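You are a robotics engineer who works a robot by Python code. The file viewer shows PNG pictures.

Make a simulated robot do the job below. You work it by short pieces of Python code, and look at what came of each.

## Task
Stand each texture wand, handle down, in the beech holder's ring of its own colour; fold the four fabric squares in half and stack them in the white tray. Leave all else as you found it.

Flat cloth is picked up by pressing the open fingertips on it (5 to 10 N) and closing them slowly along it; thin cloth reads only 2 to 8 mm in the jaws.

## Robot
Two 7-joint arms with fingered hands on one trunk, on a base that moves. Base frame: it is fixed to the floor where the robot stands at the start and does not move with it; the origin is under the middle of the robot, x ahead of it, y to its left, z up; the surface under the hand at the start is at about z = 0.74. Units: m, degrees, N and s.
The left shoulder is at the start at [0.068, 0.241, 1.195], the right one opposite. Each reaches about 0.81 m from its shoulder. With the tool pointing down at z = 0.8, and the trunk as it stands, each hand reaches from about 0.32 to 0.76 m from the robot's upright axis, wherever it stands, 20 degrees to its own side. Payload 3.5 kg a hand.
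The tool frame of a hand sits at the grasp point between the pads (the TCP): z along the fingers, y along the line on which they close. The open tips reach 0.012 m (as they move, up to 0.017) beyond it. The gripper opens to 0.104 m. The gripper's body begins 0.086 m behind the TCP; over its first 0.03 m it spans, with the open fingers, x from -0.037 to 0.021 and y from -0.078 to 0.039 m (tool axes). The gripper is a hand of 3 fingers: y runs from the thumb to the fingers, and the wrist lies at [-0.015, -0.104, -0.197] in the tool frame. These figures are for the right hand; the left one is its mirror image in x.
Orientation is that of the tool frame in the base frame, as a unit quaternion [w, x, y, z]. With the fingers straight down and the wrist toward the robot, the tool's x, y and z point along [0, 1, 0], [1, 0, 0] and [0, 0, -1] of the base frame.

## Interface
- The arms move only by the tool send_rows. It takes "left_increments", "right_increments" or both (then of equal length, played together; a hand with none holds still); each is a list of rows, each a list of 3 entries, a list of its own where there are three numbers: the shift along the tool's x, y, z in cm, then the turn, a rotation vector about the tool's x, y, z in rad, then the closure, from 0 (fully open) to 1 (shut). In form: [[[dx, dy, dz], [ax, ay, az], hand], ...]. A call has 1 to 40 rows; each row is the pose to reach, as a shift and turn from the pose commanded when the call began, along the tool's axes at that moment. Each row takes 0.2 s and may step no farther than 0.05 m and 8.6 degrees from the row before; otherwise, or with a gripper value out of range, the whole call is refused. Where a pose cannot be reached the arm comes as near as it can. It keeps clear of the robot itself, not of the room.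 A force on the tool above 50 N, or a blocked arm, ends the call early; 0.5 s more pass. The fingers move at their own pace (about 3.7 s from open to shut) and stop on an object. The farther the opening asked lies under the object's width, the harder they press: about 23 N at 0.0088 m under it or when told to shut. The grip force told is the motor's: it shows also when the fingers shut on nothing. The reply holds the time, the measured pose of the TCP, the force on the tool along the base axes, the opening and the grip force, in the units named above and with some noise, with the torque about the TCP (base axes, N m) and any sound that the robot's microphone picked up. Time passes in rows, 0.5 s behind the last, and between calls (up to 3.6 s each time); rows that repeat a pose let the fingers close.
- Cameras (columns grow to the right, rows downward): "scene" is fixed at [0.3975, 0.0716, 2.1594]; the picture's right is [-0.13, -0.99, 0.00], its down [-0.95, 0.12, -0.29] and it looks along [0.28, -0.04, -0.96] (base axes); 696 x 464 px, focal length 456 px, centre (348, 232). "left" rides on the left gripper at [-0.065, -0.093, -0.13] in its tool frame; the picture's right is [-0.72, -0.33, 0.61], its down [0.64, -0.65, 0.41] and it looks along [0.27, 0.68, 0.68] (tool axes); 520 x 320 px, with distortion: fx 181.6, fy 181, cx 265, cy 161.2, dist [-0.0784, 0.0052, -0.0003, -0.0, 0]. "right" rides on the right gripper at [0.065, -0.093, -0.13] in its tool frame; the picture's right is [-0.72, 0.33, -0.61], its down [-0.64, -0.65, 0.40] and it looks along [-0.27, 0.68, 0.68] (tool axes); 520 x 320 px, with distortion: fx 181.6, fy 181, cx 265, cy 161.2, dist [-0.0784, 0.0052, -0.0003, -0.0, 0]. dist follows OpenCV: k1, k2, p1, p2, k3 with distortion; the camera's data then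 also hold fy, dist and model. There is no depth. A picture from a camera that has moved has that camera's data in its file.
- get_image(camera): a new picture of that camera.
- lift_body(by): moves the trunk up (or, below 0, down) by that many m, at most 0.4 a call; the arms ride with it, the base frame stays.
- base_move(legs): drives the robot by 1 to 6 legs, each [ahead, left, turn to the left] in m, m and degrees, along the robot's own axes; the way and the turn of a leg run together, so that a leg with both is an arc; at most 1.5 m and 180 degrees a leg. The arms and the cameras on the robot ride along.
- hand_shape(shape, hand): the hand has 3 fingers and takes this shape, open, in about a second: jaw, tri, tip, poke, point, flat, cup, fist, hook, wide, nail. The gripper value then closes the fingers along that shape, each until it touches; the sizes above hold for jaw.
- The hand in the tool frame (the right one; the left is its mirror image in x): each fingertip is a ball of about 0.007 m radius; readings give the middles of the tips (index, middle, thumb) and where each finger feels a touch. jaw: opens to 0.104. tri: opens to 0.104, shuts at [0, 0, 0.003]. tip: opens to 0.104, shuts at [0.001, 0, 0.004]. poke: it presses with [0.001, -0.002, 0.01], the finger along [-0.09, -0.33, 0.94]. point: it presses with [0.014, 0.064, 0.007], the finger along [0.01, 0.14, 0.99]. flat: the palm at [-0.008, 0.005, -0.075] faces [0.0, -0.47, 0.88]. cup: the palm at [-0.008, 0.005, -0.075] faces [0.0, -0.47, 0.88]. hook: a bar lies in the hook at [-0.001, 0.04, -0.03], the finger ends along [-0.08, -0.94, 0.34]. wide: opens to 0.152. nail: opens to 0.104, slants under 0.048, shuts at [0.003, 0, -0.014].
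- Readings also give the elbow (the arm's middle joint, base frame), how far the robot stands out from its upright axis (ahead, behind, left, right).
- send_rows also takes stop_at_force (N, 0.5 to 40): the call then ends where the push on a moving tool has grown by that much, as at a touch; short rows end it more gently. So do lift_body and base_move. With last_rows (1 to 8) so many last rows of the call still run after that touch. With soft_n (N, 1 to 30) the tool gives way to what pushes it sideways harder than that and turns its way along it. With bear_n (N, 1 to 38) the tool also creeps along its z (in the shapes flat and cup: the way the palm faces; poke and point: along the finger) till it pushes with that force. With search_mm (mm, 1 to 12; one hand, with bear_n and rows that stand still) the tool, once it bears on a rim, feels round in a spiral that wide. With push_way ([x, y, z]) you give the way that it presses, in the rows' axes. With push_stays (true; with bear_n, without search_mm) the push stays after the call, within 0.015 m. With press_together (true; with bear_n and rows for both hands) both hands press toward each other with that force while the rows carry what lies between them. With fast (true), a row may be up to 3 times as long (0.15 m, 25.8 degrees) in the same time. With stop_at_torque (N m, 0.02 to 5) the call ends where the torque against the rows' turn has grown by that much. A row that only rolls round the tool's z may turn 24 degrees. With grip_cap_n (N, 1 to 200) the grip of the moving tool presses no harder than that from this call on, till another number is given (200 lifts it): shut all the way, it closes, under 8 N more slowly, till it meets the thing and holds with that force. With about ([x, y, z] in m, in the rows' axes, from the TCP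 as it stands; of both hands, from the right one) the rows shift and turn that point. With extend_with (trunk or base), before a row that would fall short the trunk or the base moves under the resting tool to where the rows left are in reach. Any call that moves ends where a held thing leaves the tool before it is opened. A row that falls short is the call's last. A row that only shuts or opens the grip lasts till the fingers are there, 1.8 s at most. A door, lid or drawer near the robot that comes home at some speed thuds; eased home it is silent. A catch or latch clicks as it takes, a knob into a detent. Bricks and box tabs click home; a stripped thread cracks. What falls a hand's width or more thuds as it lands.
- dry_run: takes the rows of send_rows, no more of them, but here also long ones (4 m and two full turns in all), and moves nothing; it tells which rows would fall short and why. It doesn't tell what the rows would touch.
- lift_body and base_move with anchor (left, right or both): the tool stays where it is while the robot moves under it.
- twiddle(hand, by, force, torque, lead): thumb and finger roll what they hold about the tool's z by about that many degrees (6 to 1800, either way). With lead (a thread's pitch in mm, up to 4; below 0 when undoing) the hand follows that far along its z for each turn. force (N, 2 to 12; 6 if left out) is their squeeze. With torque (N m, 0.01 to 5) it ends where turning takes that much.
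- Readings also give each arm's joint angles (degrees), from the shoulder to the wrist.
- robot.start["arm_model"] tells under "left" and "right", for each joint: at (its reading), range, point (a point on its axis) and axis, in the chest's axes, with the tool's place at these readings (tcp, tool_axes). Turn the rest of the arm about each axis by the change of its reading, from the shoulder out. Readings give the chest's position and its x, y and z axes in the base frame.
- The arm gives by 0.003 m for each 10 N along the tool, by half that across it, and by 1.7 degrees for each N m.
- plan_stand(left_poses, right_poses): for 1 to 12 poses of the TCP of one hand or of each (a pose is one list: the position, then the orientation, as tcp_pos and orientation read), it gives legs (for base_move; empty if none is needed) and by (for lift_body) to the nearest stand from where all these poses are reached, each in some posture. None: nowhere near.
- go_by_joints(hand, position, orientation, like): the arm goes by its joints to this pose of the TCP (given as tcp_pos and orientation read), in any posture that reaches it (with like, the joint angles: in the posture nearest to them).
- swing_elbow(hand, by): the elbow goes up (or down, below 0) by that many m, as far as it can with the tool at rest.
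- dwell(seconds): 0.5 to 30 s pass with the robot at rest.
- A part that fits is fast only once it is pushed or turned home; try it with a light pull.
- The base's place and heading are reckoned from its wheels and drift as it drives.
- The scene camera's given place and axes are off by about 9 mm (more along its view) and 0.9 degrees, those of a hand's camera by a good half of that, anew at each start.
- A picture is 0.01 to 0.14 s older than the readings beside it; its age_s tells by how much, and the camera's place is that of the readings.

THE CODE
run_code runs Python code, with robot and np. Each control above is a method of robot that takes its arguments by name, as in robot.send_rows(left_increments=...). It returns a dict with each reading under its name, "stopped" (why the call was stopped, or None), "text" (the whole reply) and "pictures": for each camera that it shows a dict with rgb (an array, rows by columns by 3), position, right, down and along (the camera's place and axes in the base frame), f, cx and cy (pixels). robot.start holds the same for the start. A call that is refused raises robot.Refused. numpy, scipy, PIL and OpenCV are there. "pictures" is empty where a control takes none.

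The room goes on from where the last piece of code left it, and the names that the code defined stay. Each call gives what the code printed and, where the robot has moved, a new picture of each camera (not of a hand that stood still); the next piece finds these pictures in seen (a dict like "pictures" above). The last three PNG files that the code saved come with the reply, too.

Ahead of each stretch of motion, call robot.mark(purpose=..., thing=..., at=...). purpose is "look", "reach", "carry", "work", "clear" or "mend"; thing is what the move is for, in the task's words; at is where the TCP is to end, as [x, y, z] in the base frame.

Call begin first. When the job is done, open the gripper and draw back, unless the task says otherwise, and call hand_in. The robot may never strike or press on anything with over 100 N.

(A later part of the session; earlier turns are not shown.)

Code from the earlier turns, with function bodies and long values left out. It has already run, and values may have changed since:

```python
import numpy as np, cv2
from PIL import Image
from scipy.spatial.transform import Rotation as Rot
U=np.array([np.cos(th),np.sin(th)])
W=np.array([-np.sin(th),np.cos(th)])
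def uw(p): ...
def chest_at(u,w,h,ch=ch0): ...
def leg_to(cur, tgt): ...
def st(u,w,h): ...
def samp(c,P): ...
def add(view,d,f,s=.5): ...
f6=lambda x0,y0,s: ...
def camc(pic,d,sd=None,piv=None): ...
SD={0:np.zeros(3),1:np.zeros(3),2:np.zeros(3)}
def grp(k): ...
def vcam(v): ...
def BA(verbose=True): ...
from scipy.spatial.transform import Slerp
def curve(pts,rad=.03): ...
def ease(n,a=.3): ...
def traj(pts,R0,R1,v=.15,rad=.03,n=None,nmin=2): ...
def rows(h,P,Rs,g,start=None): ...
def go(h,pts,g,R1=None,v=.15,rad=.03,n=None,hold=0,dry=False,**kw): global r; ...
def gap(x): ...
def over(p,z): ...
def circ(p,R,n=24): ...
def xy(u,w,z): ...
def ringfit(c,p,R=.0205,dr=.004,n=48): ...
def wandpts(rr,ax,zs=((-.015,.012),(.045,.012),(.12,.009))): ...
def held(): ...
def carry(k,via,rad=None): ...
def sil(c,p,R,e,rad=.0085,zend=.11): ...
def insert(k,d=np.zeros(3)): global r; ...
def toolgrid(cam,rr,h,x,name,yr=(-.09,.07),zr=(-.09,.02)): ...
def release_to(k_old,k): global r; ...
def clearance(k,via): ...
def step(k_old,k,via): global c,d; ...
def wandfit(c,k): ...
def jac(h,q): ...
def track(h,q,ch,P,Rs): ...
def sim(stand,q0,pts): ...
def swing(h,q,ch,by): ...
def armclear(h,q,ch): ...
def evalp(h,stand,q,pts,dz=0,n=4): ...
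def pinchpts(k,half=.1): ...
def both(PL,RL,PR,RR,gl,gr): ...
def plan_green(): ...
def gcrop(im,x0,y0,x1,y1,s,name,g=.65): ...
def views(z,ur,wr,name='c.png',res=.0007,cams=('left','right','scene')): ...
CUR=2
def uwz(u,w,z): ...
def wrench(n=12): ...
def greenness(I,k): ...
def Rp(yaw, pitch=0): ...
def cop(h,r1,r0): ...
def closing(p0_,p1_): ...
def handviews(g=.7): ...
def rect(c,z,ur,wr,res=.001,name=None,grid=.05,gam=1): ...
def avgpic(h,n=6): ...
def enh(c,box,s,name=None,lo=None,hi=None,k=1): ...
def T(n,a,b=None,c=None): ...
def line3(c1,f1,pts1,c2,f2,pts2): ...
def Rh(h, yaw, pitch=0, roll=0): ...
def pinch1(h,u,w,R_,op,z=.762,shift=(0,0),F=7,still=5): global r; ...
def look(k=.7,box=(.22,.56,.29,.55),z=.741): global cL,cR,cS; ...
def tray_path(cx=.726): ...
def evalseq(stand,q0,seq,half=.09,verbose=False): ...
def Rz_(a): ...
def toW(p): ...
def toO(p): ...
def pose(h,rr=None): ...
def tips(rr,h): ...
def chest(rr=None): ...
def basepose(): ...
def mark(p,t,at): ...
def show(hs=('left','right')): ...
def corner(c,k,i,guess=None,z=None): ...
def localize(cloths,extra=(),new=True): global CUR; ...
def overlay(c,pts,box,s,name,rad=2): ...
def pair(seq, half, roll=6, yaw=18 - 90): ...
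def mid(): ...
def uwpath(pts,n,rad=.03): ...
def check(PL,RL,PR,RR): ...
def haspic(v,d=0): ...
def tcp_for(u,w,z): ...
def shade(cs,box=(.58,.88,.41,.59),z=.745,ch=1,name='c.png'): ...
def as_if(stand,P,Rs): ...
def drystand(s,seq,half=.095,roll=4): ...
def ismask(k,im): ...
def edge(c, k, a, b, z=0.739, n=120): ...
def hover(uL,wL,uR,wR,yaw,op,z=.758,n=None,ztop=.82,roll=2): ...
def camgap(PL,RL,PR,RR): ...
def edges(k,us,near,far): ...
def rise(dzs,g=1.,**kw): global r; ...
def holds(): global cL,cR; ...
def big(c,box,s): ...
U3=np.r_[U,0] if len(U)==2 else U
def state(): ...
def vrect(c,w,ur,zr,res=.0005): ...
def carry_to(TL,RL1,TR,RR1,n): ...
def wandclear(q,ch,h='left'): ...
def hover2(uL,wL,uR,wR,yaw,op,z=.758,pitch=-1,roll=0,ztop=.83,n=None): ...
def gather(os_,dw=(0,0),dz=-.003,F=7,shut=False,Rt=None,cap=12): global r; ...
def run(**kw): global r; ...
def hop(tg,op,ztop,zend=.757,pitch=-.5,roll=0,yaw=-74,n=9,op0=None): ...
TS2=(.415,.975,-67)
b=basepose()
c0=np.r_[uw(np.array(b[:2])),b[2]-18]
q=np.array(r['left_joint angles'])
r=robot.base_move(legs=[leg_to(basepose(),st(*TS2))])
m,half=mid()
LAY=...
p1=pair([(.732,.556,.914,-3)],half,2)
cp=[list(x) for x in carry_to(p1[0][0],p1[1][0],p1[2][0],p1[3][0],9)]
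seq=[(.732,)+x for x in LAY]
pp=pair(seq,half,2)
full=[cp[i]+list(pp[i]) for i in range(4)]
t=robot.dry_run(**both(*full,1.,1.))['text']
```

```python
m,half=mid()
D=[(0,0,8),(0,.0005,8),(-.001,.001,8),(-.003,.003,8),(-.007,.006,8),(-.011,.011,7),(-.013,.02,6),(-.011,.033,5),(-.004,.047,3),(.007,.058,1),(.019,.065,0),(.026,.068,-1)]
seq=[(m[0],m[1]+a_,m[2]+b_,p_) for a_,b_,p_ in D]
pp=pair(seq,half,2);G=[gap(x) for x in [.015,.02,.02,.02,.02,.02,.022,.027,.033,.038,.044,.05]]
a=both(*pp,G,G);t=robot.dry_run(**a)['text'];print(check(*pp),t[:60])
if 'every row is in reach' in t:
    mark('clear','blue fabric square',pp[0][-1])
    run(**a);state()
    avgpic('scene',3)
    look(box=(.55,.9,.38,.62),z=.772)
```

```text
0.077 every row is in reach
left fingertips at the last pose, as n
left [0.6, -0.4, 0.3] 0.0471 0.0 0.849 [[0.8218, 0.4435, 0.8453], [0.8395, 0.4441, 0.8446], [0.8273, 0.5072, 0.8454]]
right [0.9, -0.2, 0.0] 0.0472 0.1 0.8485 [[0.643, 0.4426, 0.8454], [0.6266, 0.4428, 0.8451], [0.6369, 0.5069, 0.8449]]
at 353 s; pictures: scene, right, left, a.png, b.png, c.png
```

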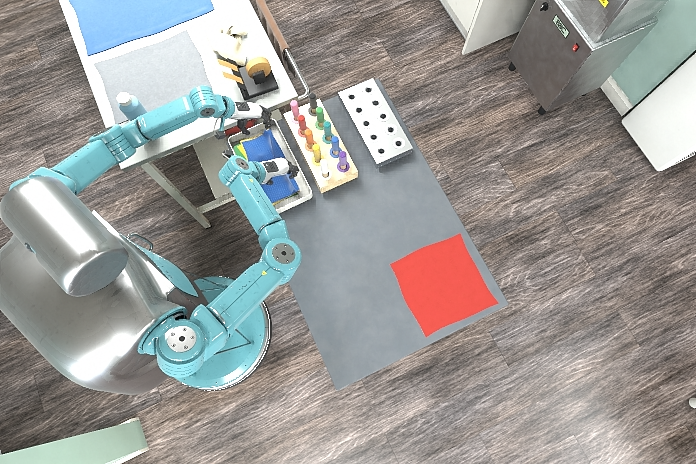

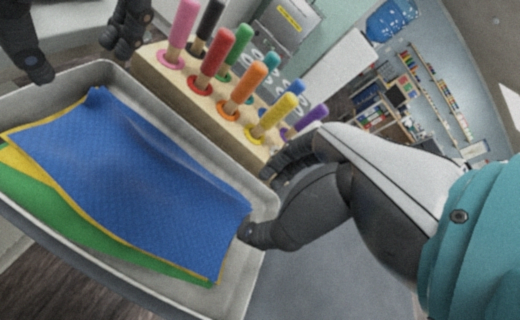

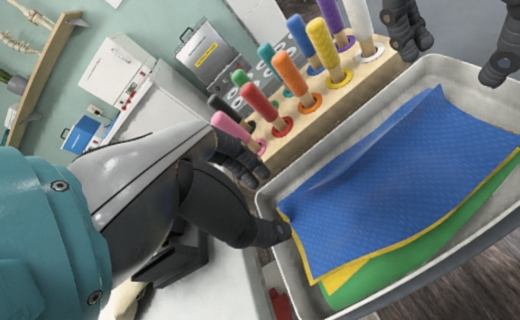

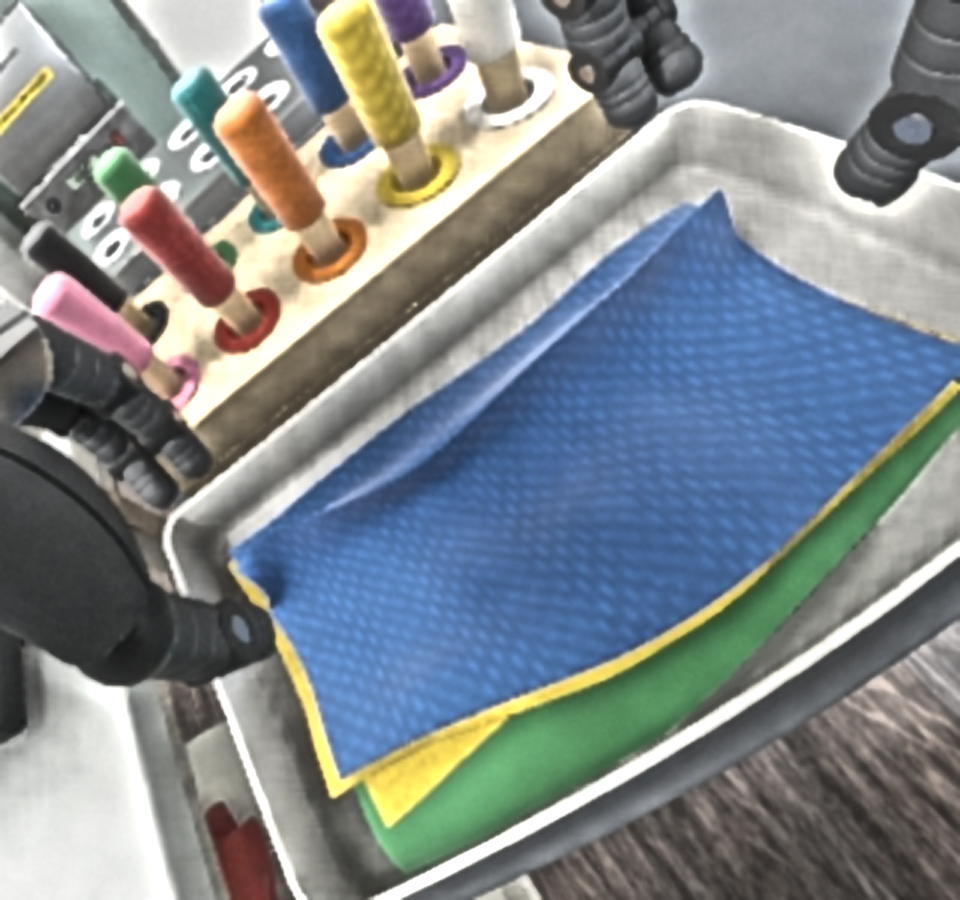

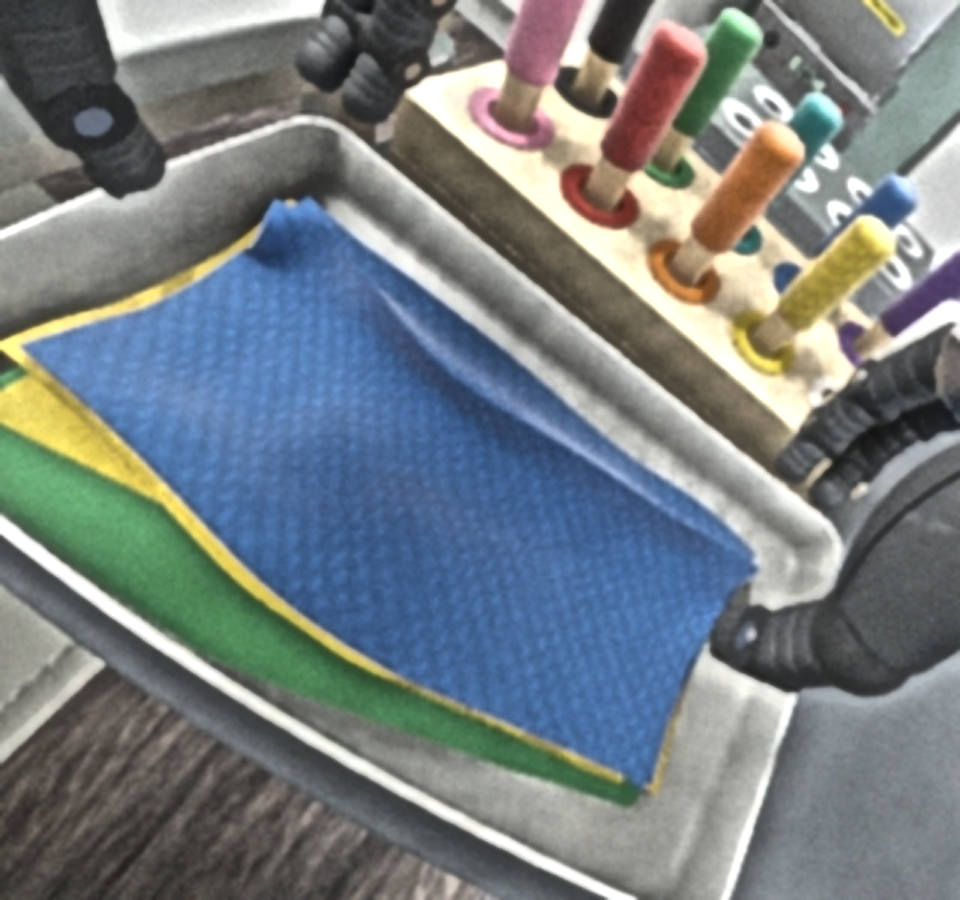

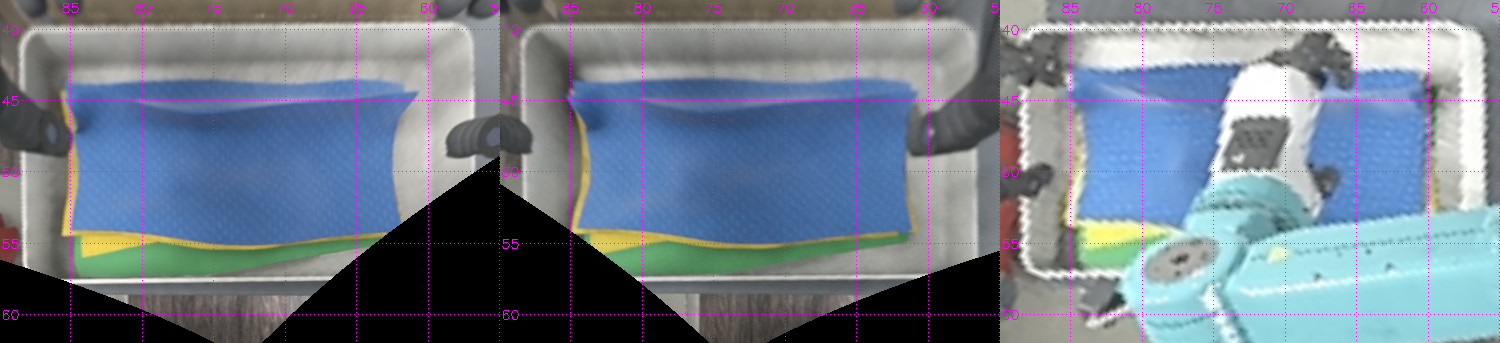

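```python
rs=[(.135,.154,.82,0),(.135,.154,.75,0),(.135,.17,.88,-3)]
for s in [(.22,.82,-95),(.25,.81,-98),(.28,.80,-100),(.22,.81,-92)]:
    print(s,drystand(s,rs,half=.097,roll=1),evalseq(s,{h:np.array(r[h+'_joint angles']) for h in ('left','right')},rs,half=.097))
```

```text
(0.22, 0.82, -95) ['every row is in reach'] ['left 0.435 j2:20', 'right 0.814 j4:30']
(0.25, 0.81, -98) ['every row is in reach'] ['left 0.439 j2:22', 'right 0.812 j4:28']
(0.28, 0.8, -100) ['every row is in reach'] ['left 0.437 j2:22', 'right 0.804 j4:29']
(0.22, 0.81, -92) ['every row is in reach'] ['left 0.418 j2:17', 'right 0.798 j2:41']
at 353 s; pictures: scene
```

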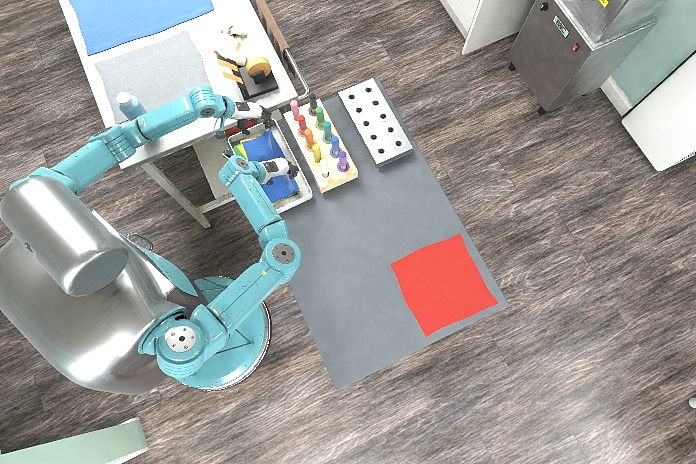

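```python
RS=(.22,.81,-93)
pp=pair([(.16,.29,.86,-4)],.097,1)
PL,RL=as_if(st(*RS),pp[0],pp[1]);PR,RR=as_if(st(*RS),pp[2],pp[3])
cp=carry_to(PL[0],RL[0],PR[0],RR[0],7)
qL=track('left',r['left_joint angles'],chest(),cp[0],cp[1])[-1][0];qR=track('right',r['right_joint angles'],chest(),cp[2],cp[3])[-1][0]
b=basepose();c0=np.r_[uw(np.array(b[:2])),b[2]-18];cl=[]
for x in np.linspace(0,1,11):
    ch=chest_at(*(c0+(np.array(RS)-c0)*x));cl.append([armclear('left',qL,ch),wandclear(qL,ch),wandclear(qR,ch,'right')])
print(np.min(cl,0),check(*cp),camgap(*cp))
a=both(*cp,gap(.058),gap(.058));t=robot.dry_run(**a)['text'];print(t[:60])
if 'every row is in reach' in t and np.min(cl)>.04:
    mark('reach','red fabric square',xy(.232,.15,.752))
    if run(**a):
        sL,sR,sS=avgpic('left',6),avgpic('right',6),avgpic('scene',6)
        r=robot.base_move(legs=[leg_to(basepose(),st(*RS))])
        print(r['stopped'],r['robot x, y, heading'])
        cc_=localize(['red'])
        print(mid(),uw(np.array(basepose()[:2])),basepose()[2]-18)
        cL,cR,cS=avgpic('left',3),avgpic('right',3),avgpic('scene',6)
        Image.fromarray(np.hstack([rect(c_,.739,(-.03,.3),(0,.31),.0007) for c_ in (cL,cR,cS)])).save('c.png')
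        edges('red',(.228,.13,.035),(.25,.31),(.05,.005))
        enh(sL,(260,150,520,320),4,'a.png',k=.8);enh(sR,(0,50,200,290),4,'b.png',k=.8)
```

```text
[0.1328 0.0804 0.1063] 0.08 0.068
every row is in reach
left fingertips at the last pose, as n
None [0.488, 0.386, -74.6]
drift [-9.2 -0.3] -0.77 [('l', 'red0', [0.3, -0.7]), ('l', 'red1', [0.5, -0.1]), ('l', 'red2', [0.8, 0.0]), ('l', 'red3', [-0.1, -0.5]), ('r', 'red0', [-0.9, -0.6]), ('r', 'red1', [-0.9, -0.1])]
(array([0.1571, 0.2847, 0.8598]), np.float64(0.09727414867270745)) [0.2176 0.8033] -93.36659036329283
L near [0.2757, 0.2868, 0.2823] far [0.0262, 0.0315, 0.0334]
R near [0.2752, 0.2868, 0.2823] far [0.0247, 0.0303, 0.033]
S near [0.2757, 0.2868, 0.2818] far [0.0254, 0.0315, 0.0334]
at 357 s; pictures: scene, right, left, c.png, a.png, b.png
```

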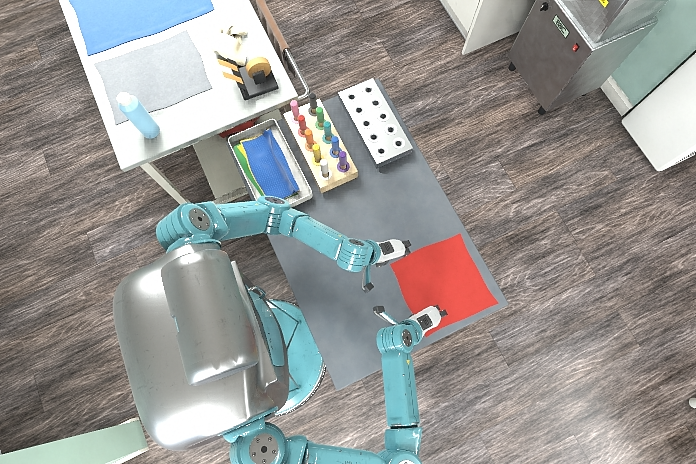

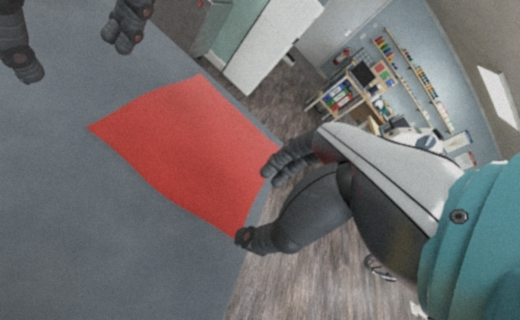

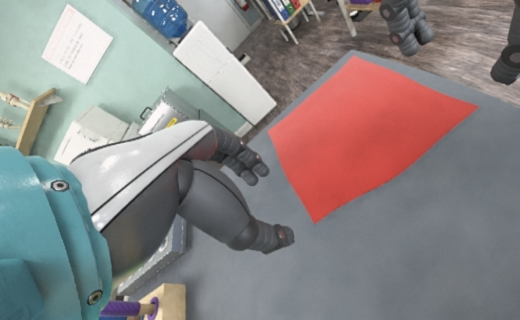

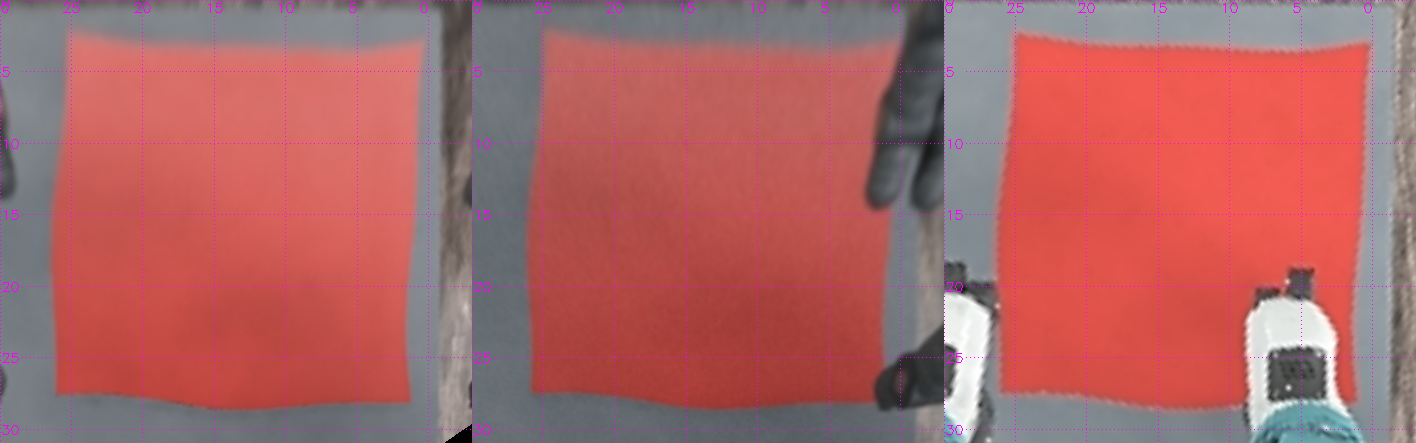

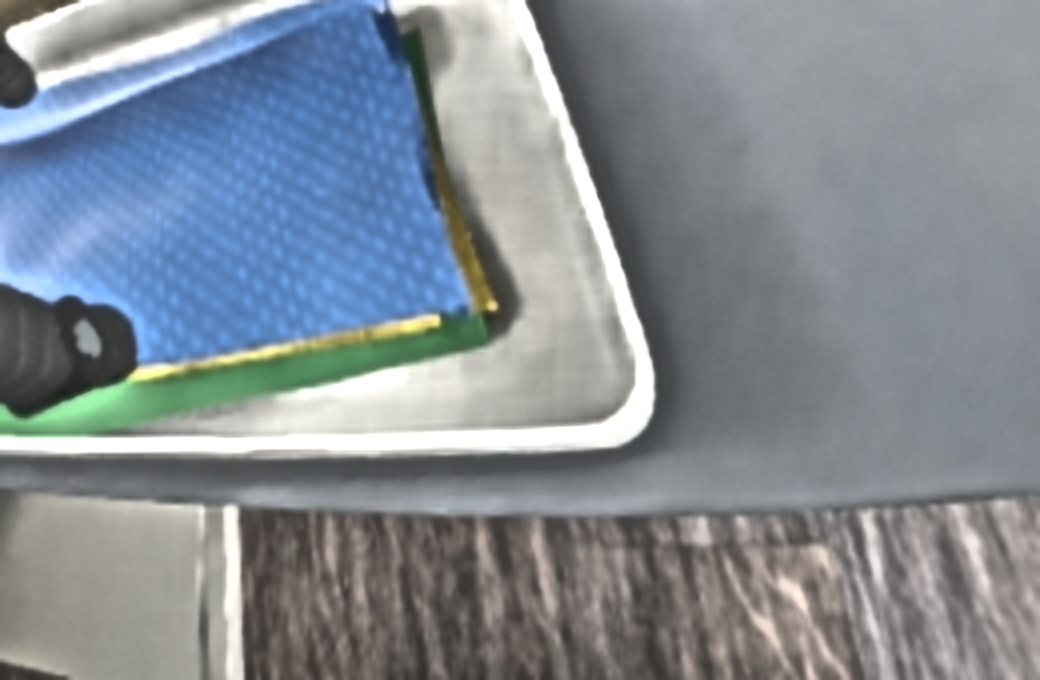

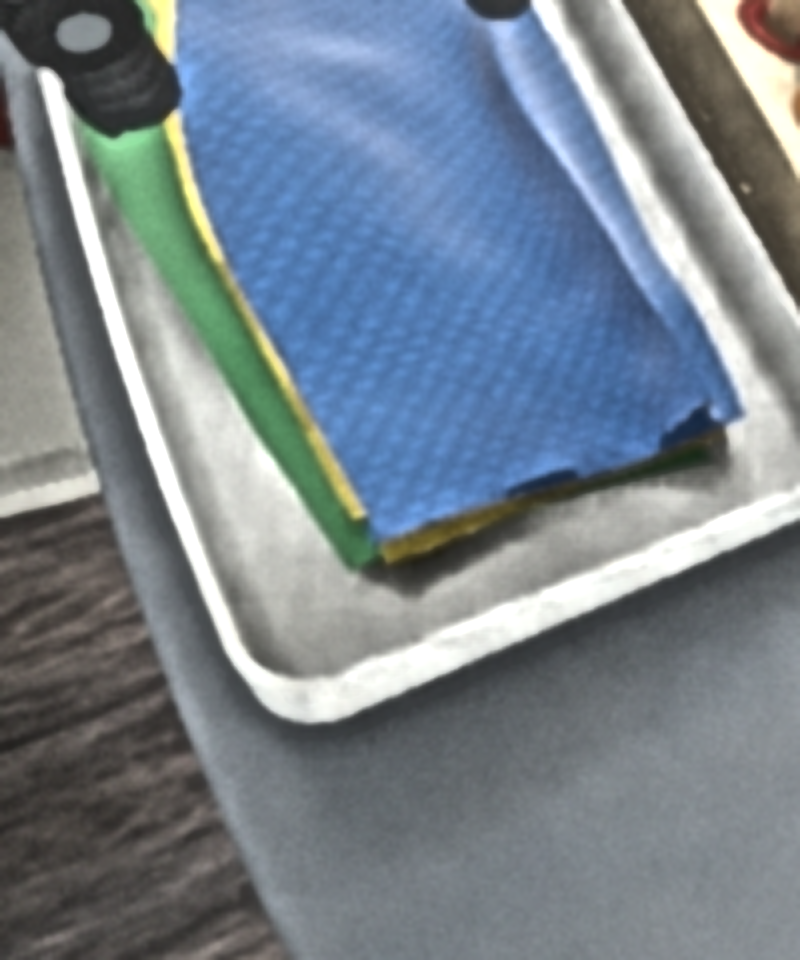

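```python
o,a=hover2(.232,.152,.038,.159,-74,.058,z=.757,pitch=-.5,roll=0,ztop=.815)
t=robot.dry_run(**a)['text'];print(t[:60],camgap(*o['left'],*o['right']))
if 'every row is in reach' in t and run(**a):
    state()
    mark('work','red fabric square',xy(.232,.152,.751))
    gather([.058]*6+list(np.arange(.054,.003,-.004)),F=7,dz=-.004,shut=True,Rt={h:Rh(h,-74,-.5,0) for h in ('left','right')},cap=13)
avgpic('scene',4)
holds();Image.open('a.png').save('w.png')
look(k=1,box=(-.03,.3,0,.31),z=.739);Image.open('w.png').save('c.png')
edges('red',(.228,.2,.13,.07,.035),(.225,.31),(.09,.005))
```

```text
every row is in reach
left fingertips at the last pose, as n 0.064
left [0.3, -0.6, 0.6] 0.0583 0.0 0.7568 [[0.2249, 0.1164, 0.7535], [0.2408, 0.1157, 0.7532], [0.2339, 0.1892, 0.7538]]
right [1.2, -0.4, -0.2] 0.0573 0.1 0.7567 [[0.0427, 0.123, 0.7529], [0.0253, 0.1227, 0.7524], [0.0395, 0.1956, 0.7535]]
None
left [0.6, -3.7, 7.2] 0.0117 13.2 0.7517 [[0.2234, 0.1401, 0.7491], [0.2391, 0.1363, 0.7482], [0.2299, 0.155, 0.7514]]
right [1.5, -1.3, 8.1] 0.0119 13.1 0.7513 [[0.0441, 0.147, 0.748], [0.0267, 0.1429, 0.7485], [0.0391, 0.1601, 0.7513]]
L near [None, None, None, None, None] far [0.0479, 0.0521, 0.0507, 0.0536, 0.0521]
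R near [None, None, None, None, None] far [0.0464, 0.05, 0.0486, 0.0521, 0.05]
S near [0.2479, 0.225, 0.2679, None, None] far [0.09, 0.05, 0.0486, 0.0521, 0.0507]
at 365 s; pictures: scene, right, left, a.png, b.png, c.png
```

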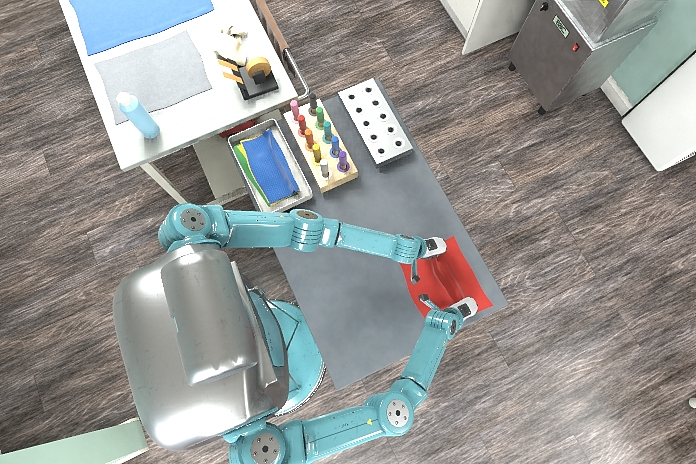

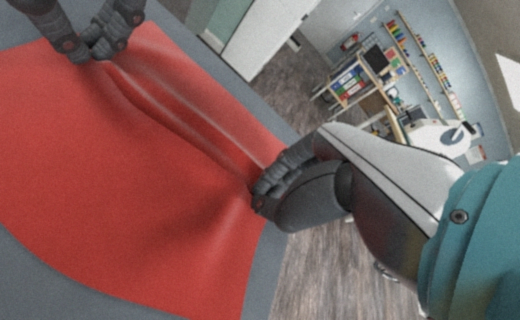

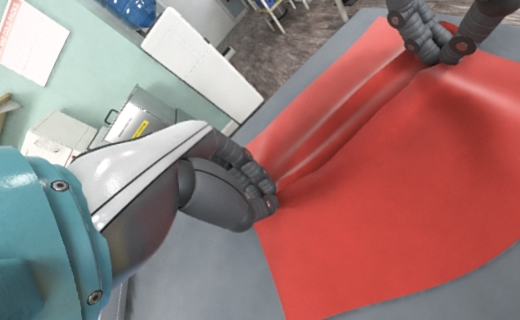

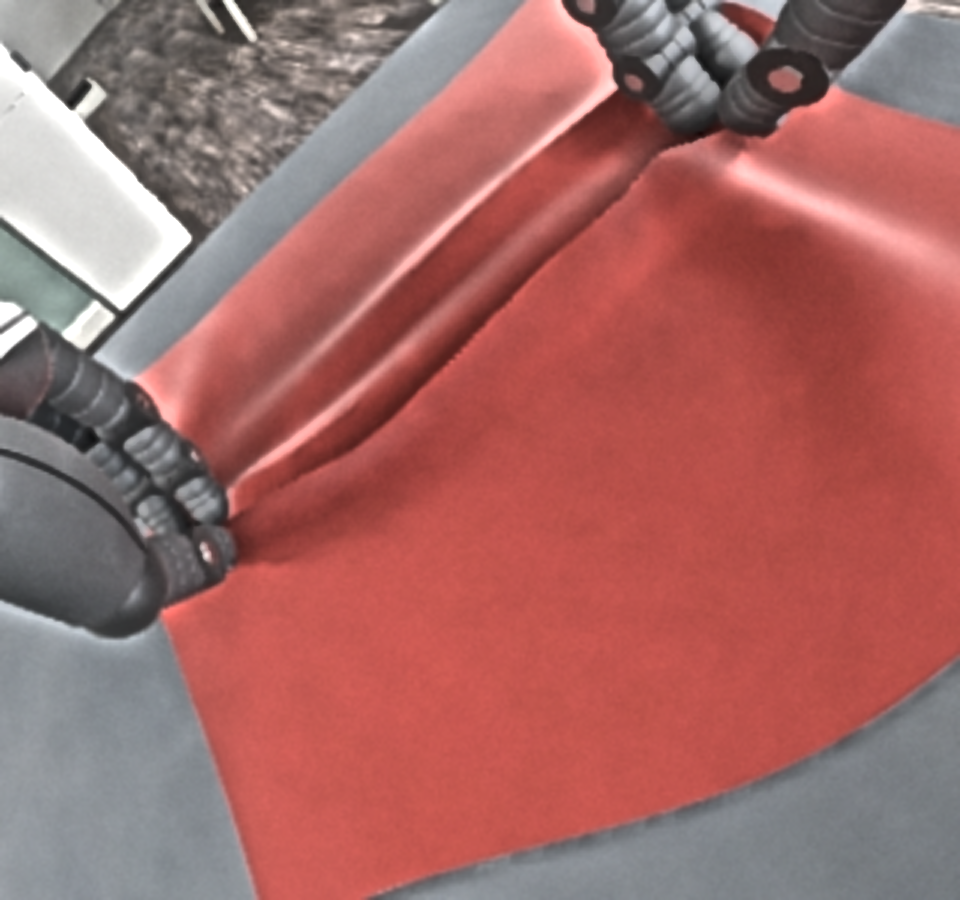

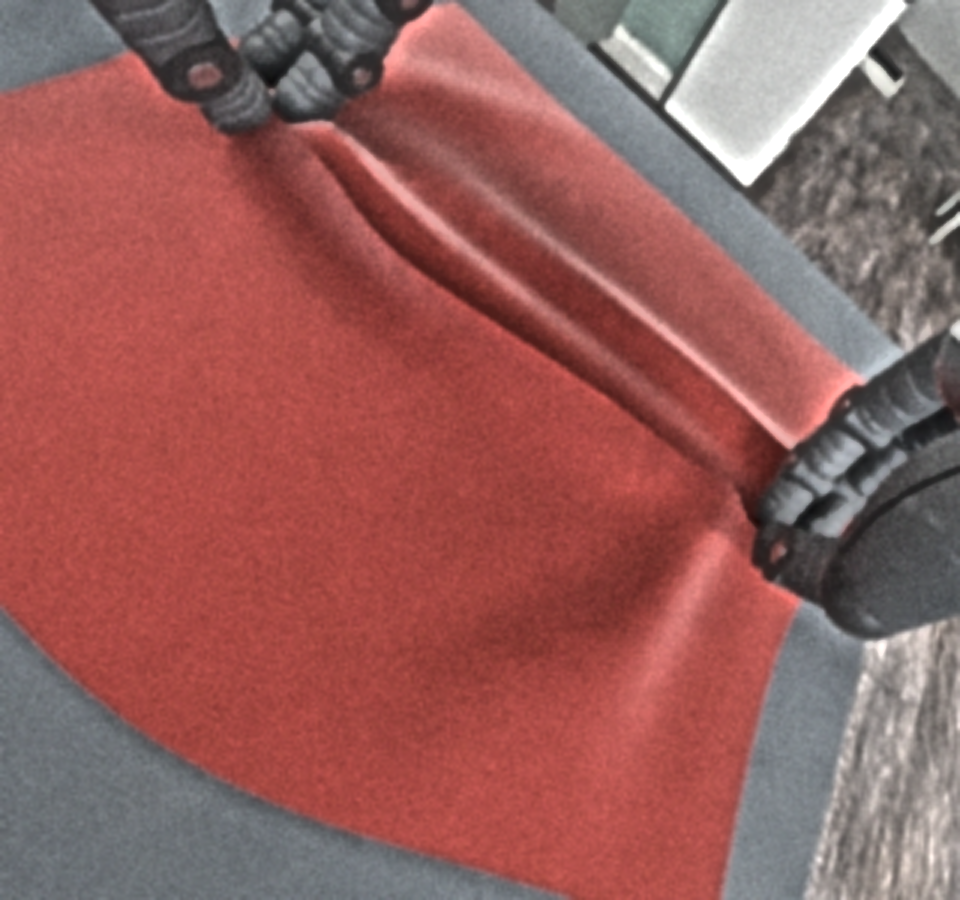

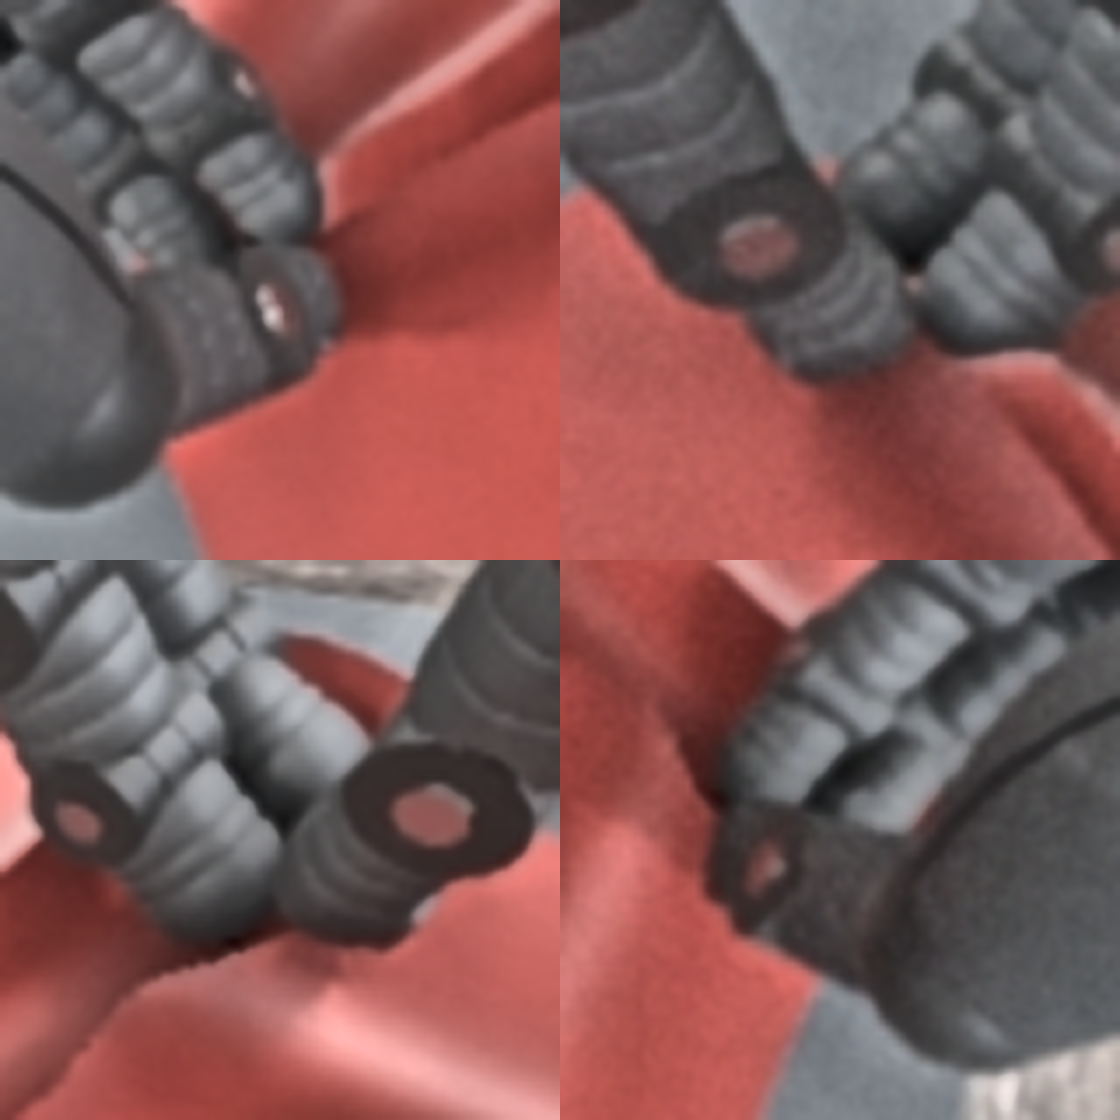

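```python
mark('carry','red fabric square',xy(.232,.152,.9))
rise([.001,.002,.0035,.0055,.009,.014,.02,.026],grip_cap_n=10)
avgpic('scene',3)
holds();Image.open('a.png').save('w.png')
look(k=1,box=(-.03,.3,0,.31),z=.739);Image.open('w.png').save('c.png')
edges('red',(.228,.2,.13,.07,.035),(.225,.31),(.09,.005))
```

```text
None
left [0.0, -1.1, -0.3] 0.0098 9.4 0.7729 [[0.2253, 0.1425, 0.7705], [0.2411, 0.1419, 0.7714], [0.2312, 0.157, 0.7718]]
right [1.3, 0.3, -0.5] 0.0085 10.1 0.7724 [[0.0439, 0.1486, 0.7696], [0.0264, 0.1462, 0.7699], [0.0397, 0.1611, 0.7714]]
L near [None, None, None, None, None] far [0.0557, 0.0564, 0.0536, 0.055, 0.0521]
R near [None, None, None, None, None] far [0.0536, 0.055, 0.0521, 0.0543, 0.0521]
S near [0.2443, 0.225, 0.2629, None, None] far [0.09, 0.055, 0.0514, 0.0536, 0.09]
at 367 s; pictures: scene, right, left, a.png, b.png, c.png
```

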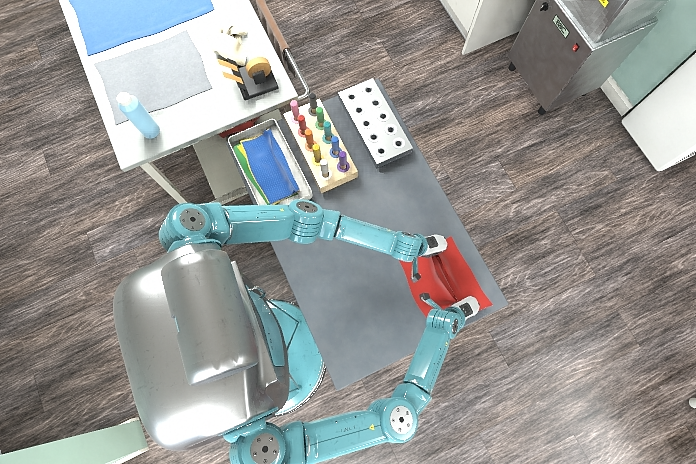

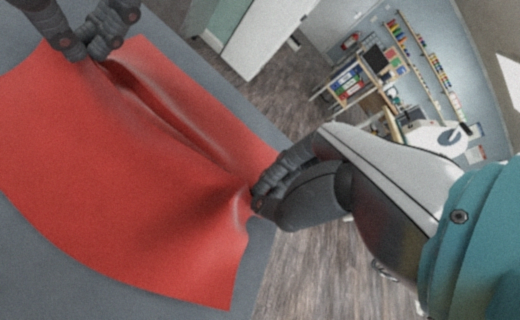

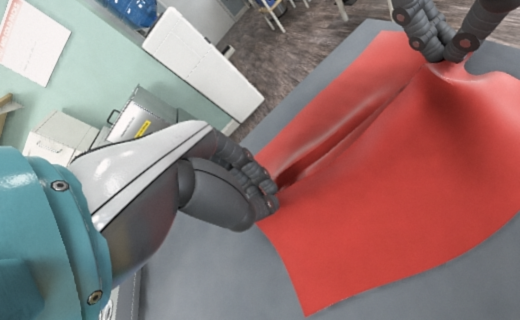

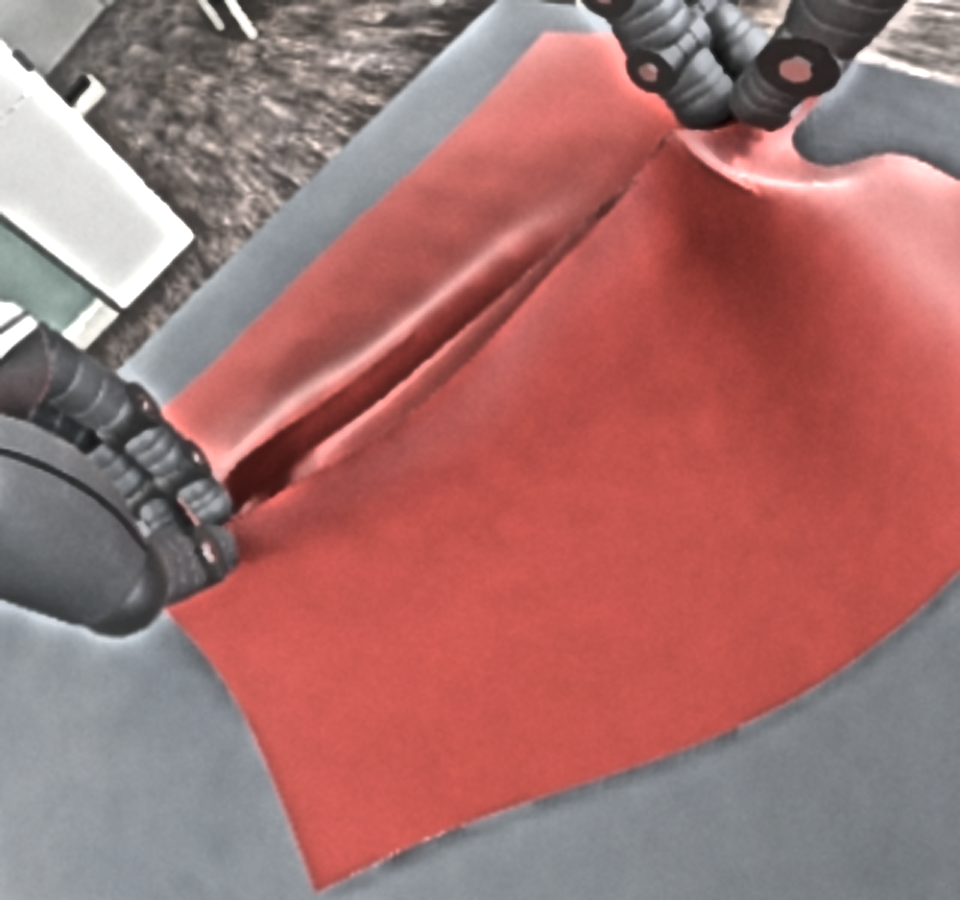

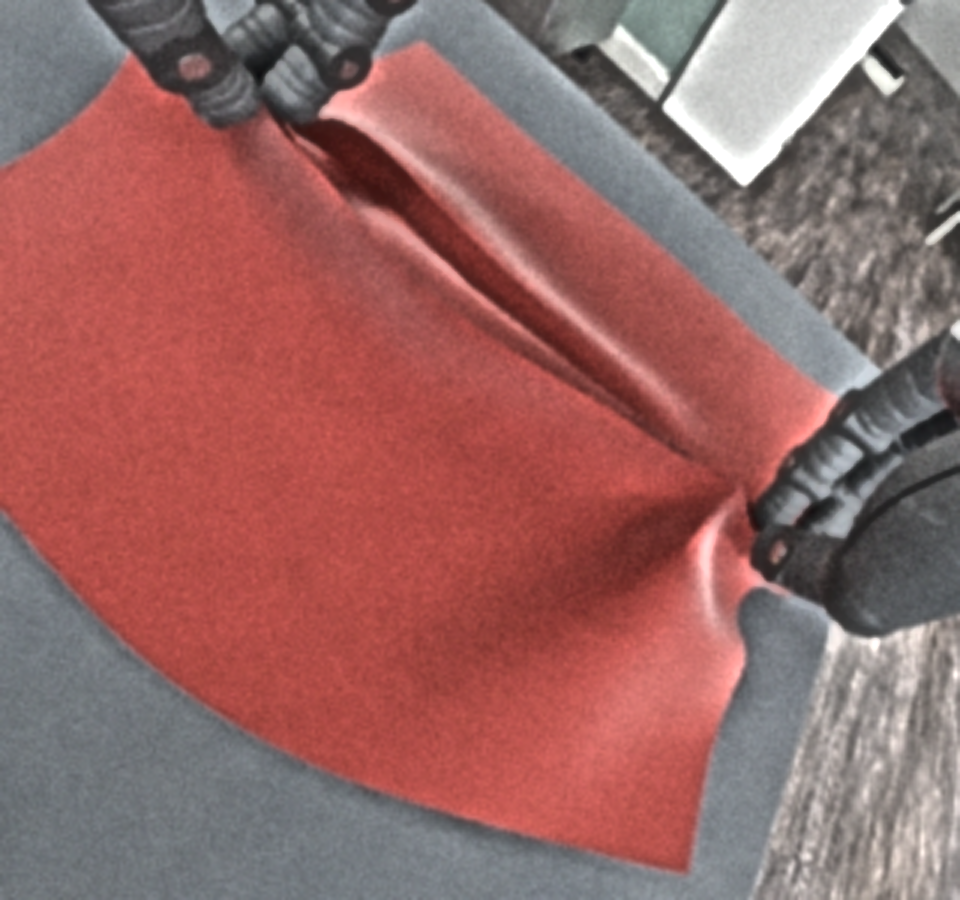

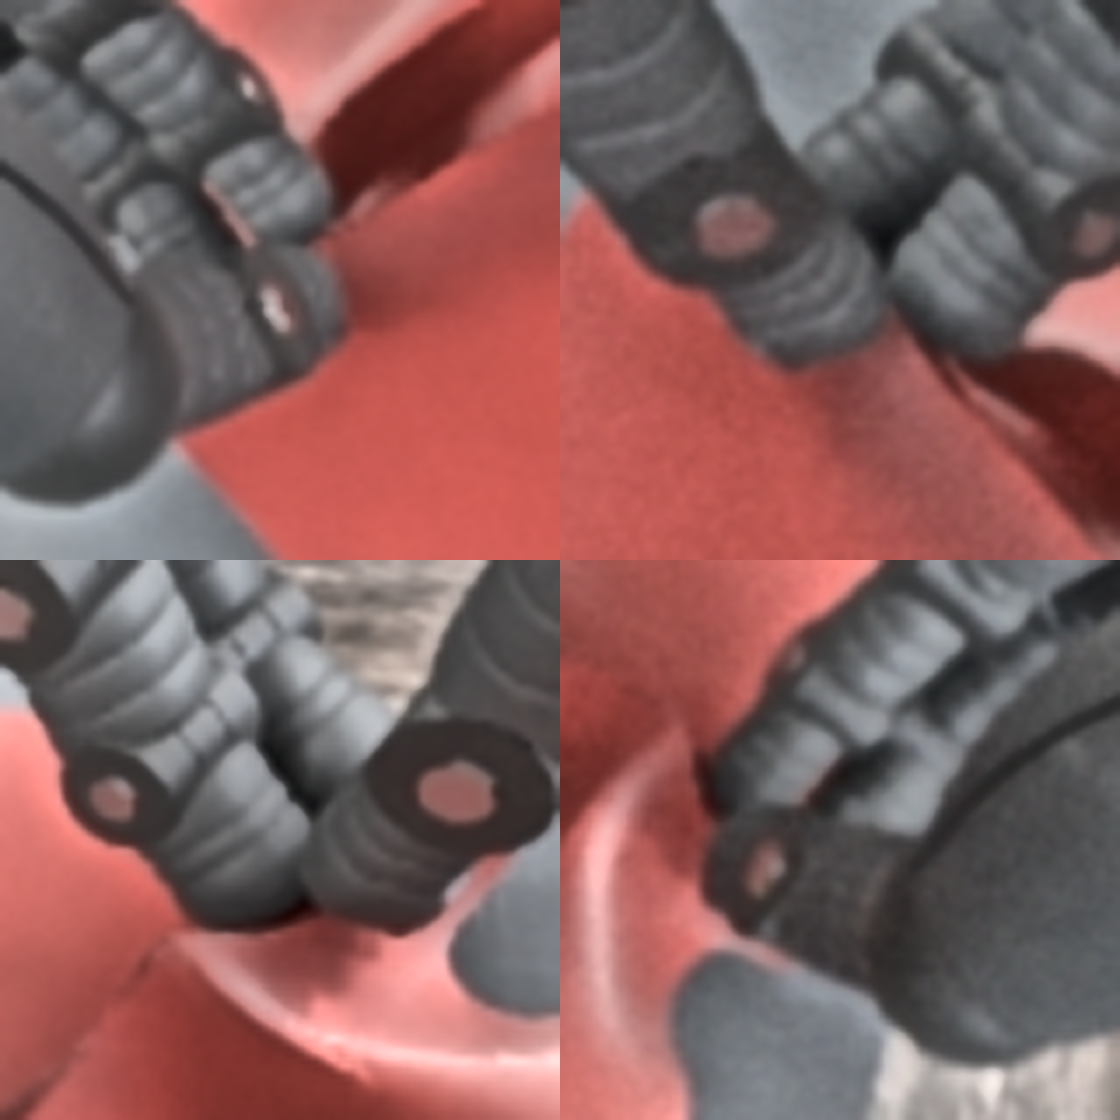

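```python
m,half=mid();print(m,half)
n=10;path=uwpath([m,(m[0]+.003,m[1]+.004,.85),(m[0]+.012,m[1]+.03,.905)],n,.03);f=np.clip(ease(n),0,1)
d0=(pose('left')[0]-pose('right')[0])/2;d1=U3*half
PL=[];PR=[]
for p,x in zip(path,f):
    d=d0+(d1-d0)*x;d*=(half+.002*x)/np.linalg.norm(d);PL.append(xy(*p)+d);PR.append(xy(*p)-d)
RL=list(Slerp([0,1],Rot.from_matrix([pose('left')[1],Rh('left',-72,-3,2)]))(f).as_matrix());RR=list(Slerp([0,1],Rot.from_matrix([pose('right')[1],Rh('right',-72,-3,2)]))(f).as_matrix())
a=both(PL,RL,PR,RR,1.,1.);t=robot.dry_run(**a)['text'];print(t[:60])
if 'every row is in reach' in t:
    run(**a);state()
    avgpic('scene',4)
    look(box=(-.03,.3,0,.31),z=.739)
    Image.fromarray(np.hstack([vrect(c_,mid()[0][1]+.002,(-.02,.31),(.74,.94)) for c_ in (cL,cR)])).save('c.png')
```

```text
[0.135  0.1551 0.7726] 0.0970375700437722
every row is in reach
left fingertips at the last pose, as n
left [-0.5, -0.9, 0.0] 0.0097 10.5 0.9049 [[0.2399, 0.1756, 0.9031], [0.2558, 0.1756, 0.9034], [0.2453, 0.1904, 0.9035]]
right [2.5, 0.3, -0.6] 0.0085 10.1 0.9045 [[0.0549, 0.175, 0.9024], [0.0375, 0.172, 0.9022], [0.0502, 0.1875, 0.9034]]
at 370 s; pictures: scene, right, left, a.png, b.png, c.png
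```

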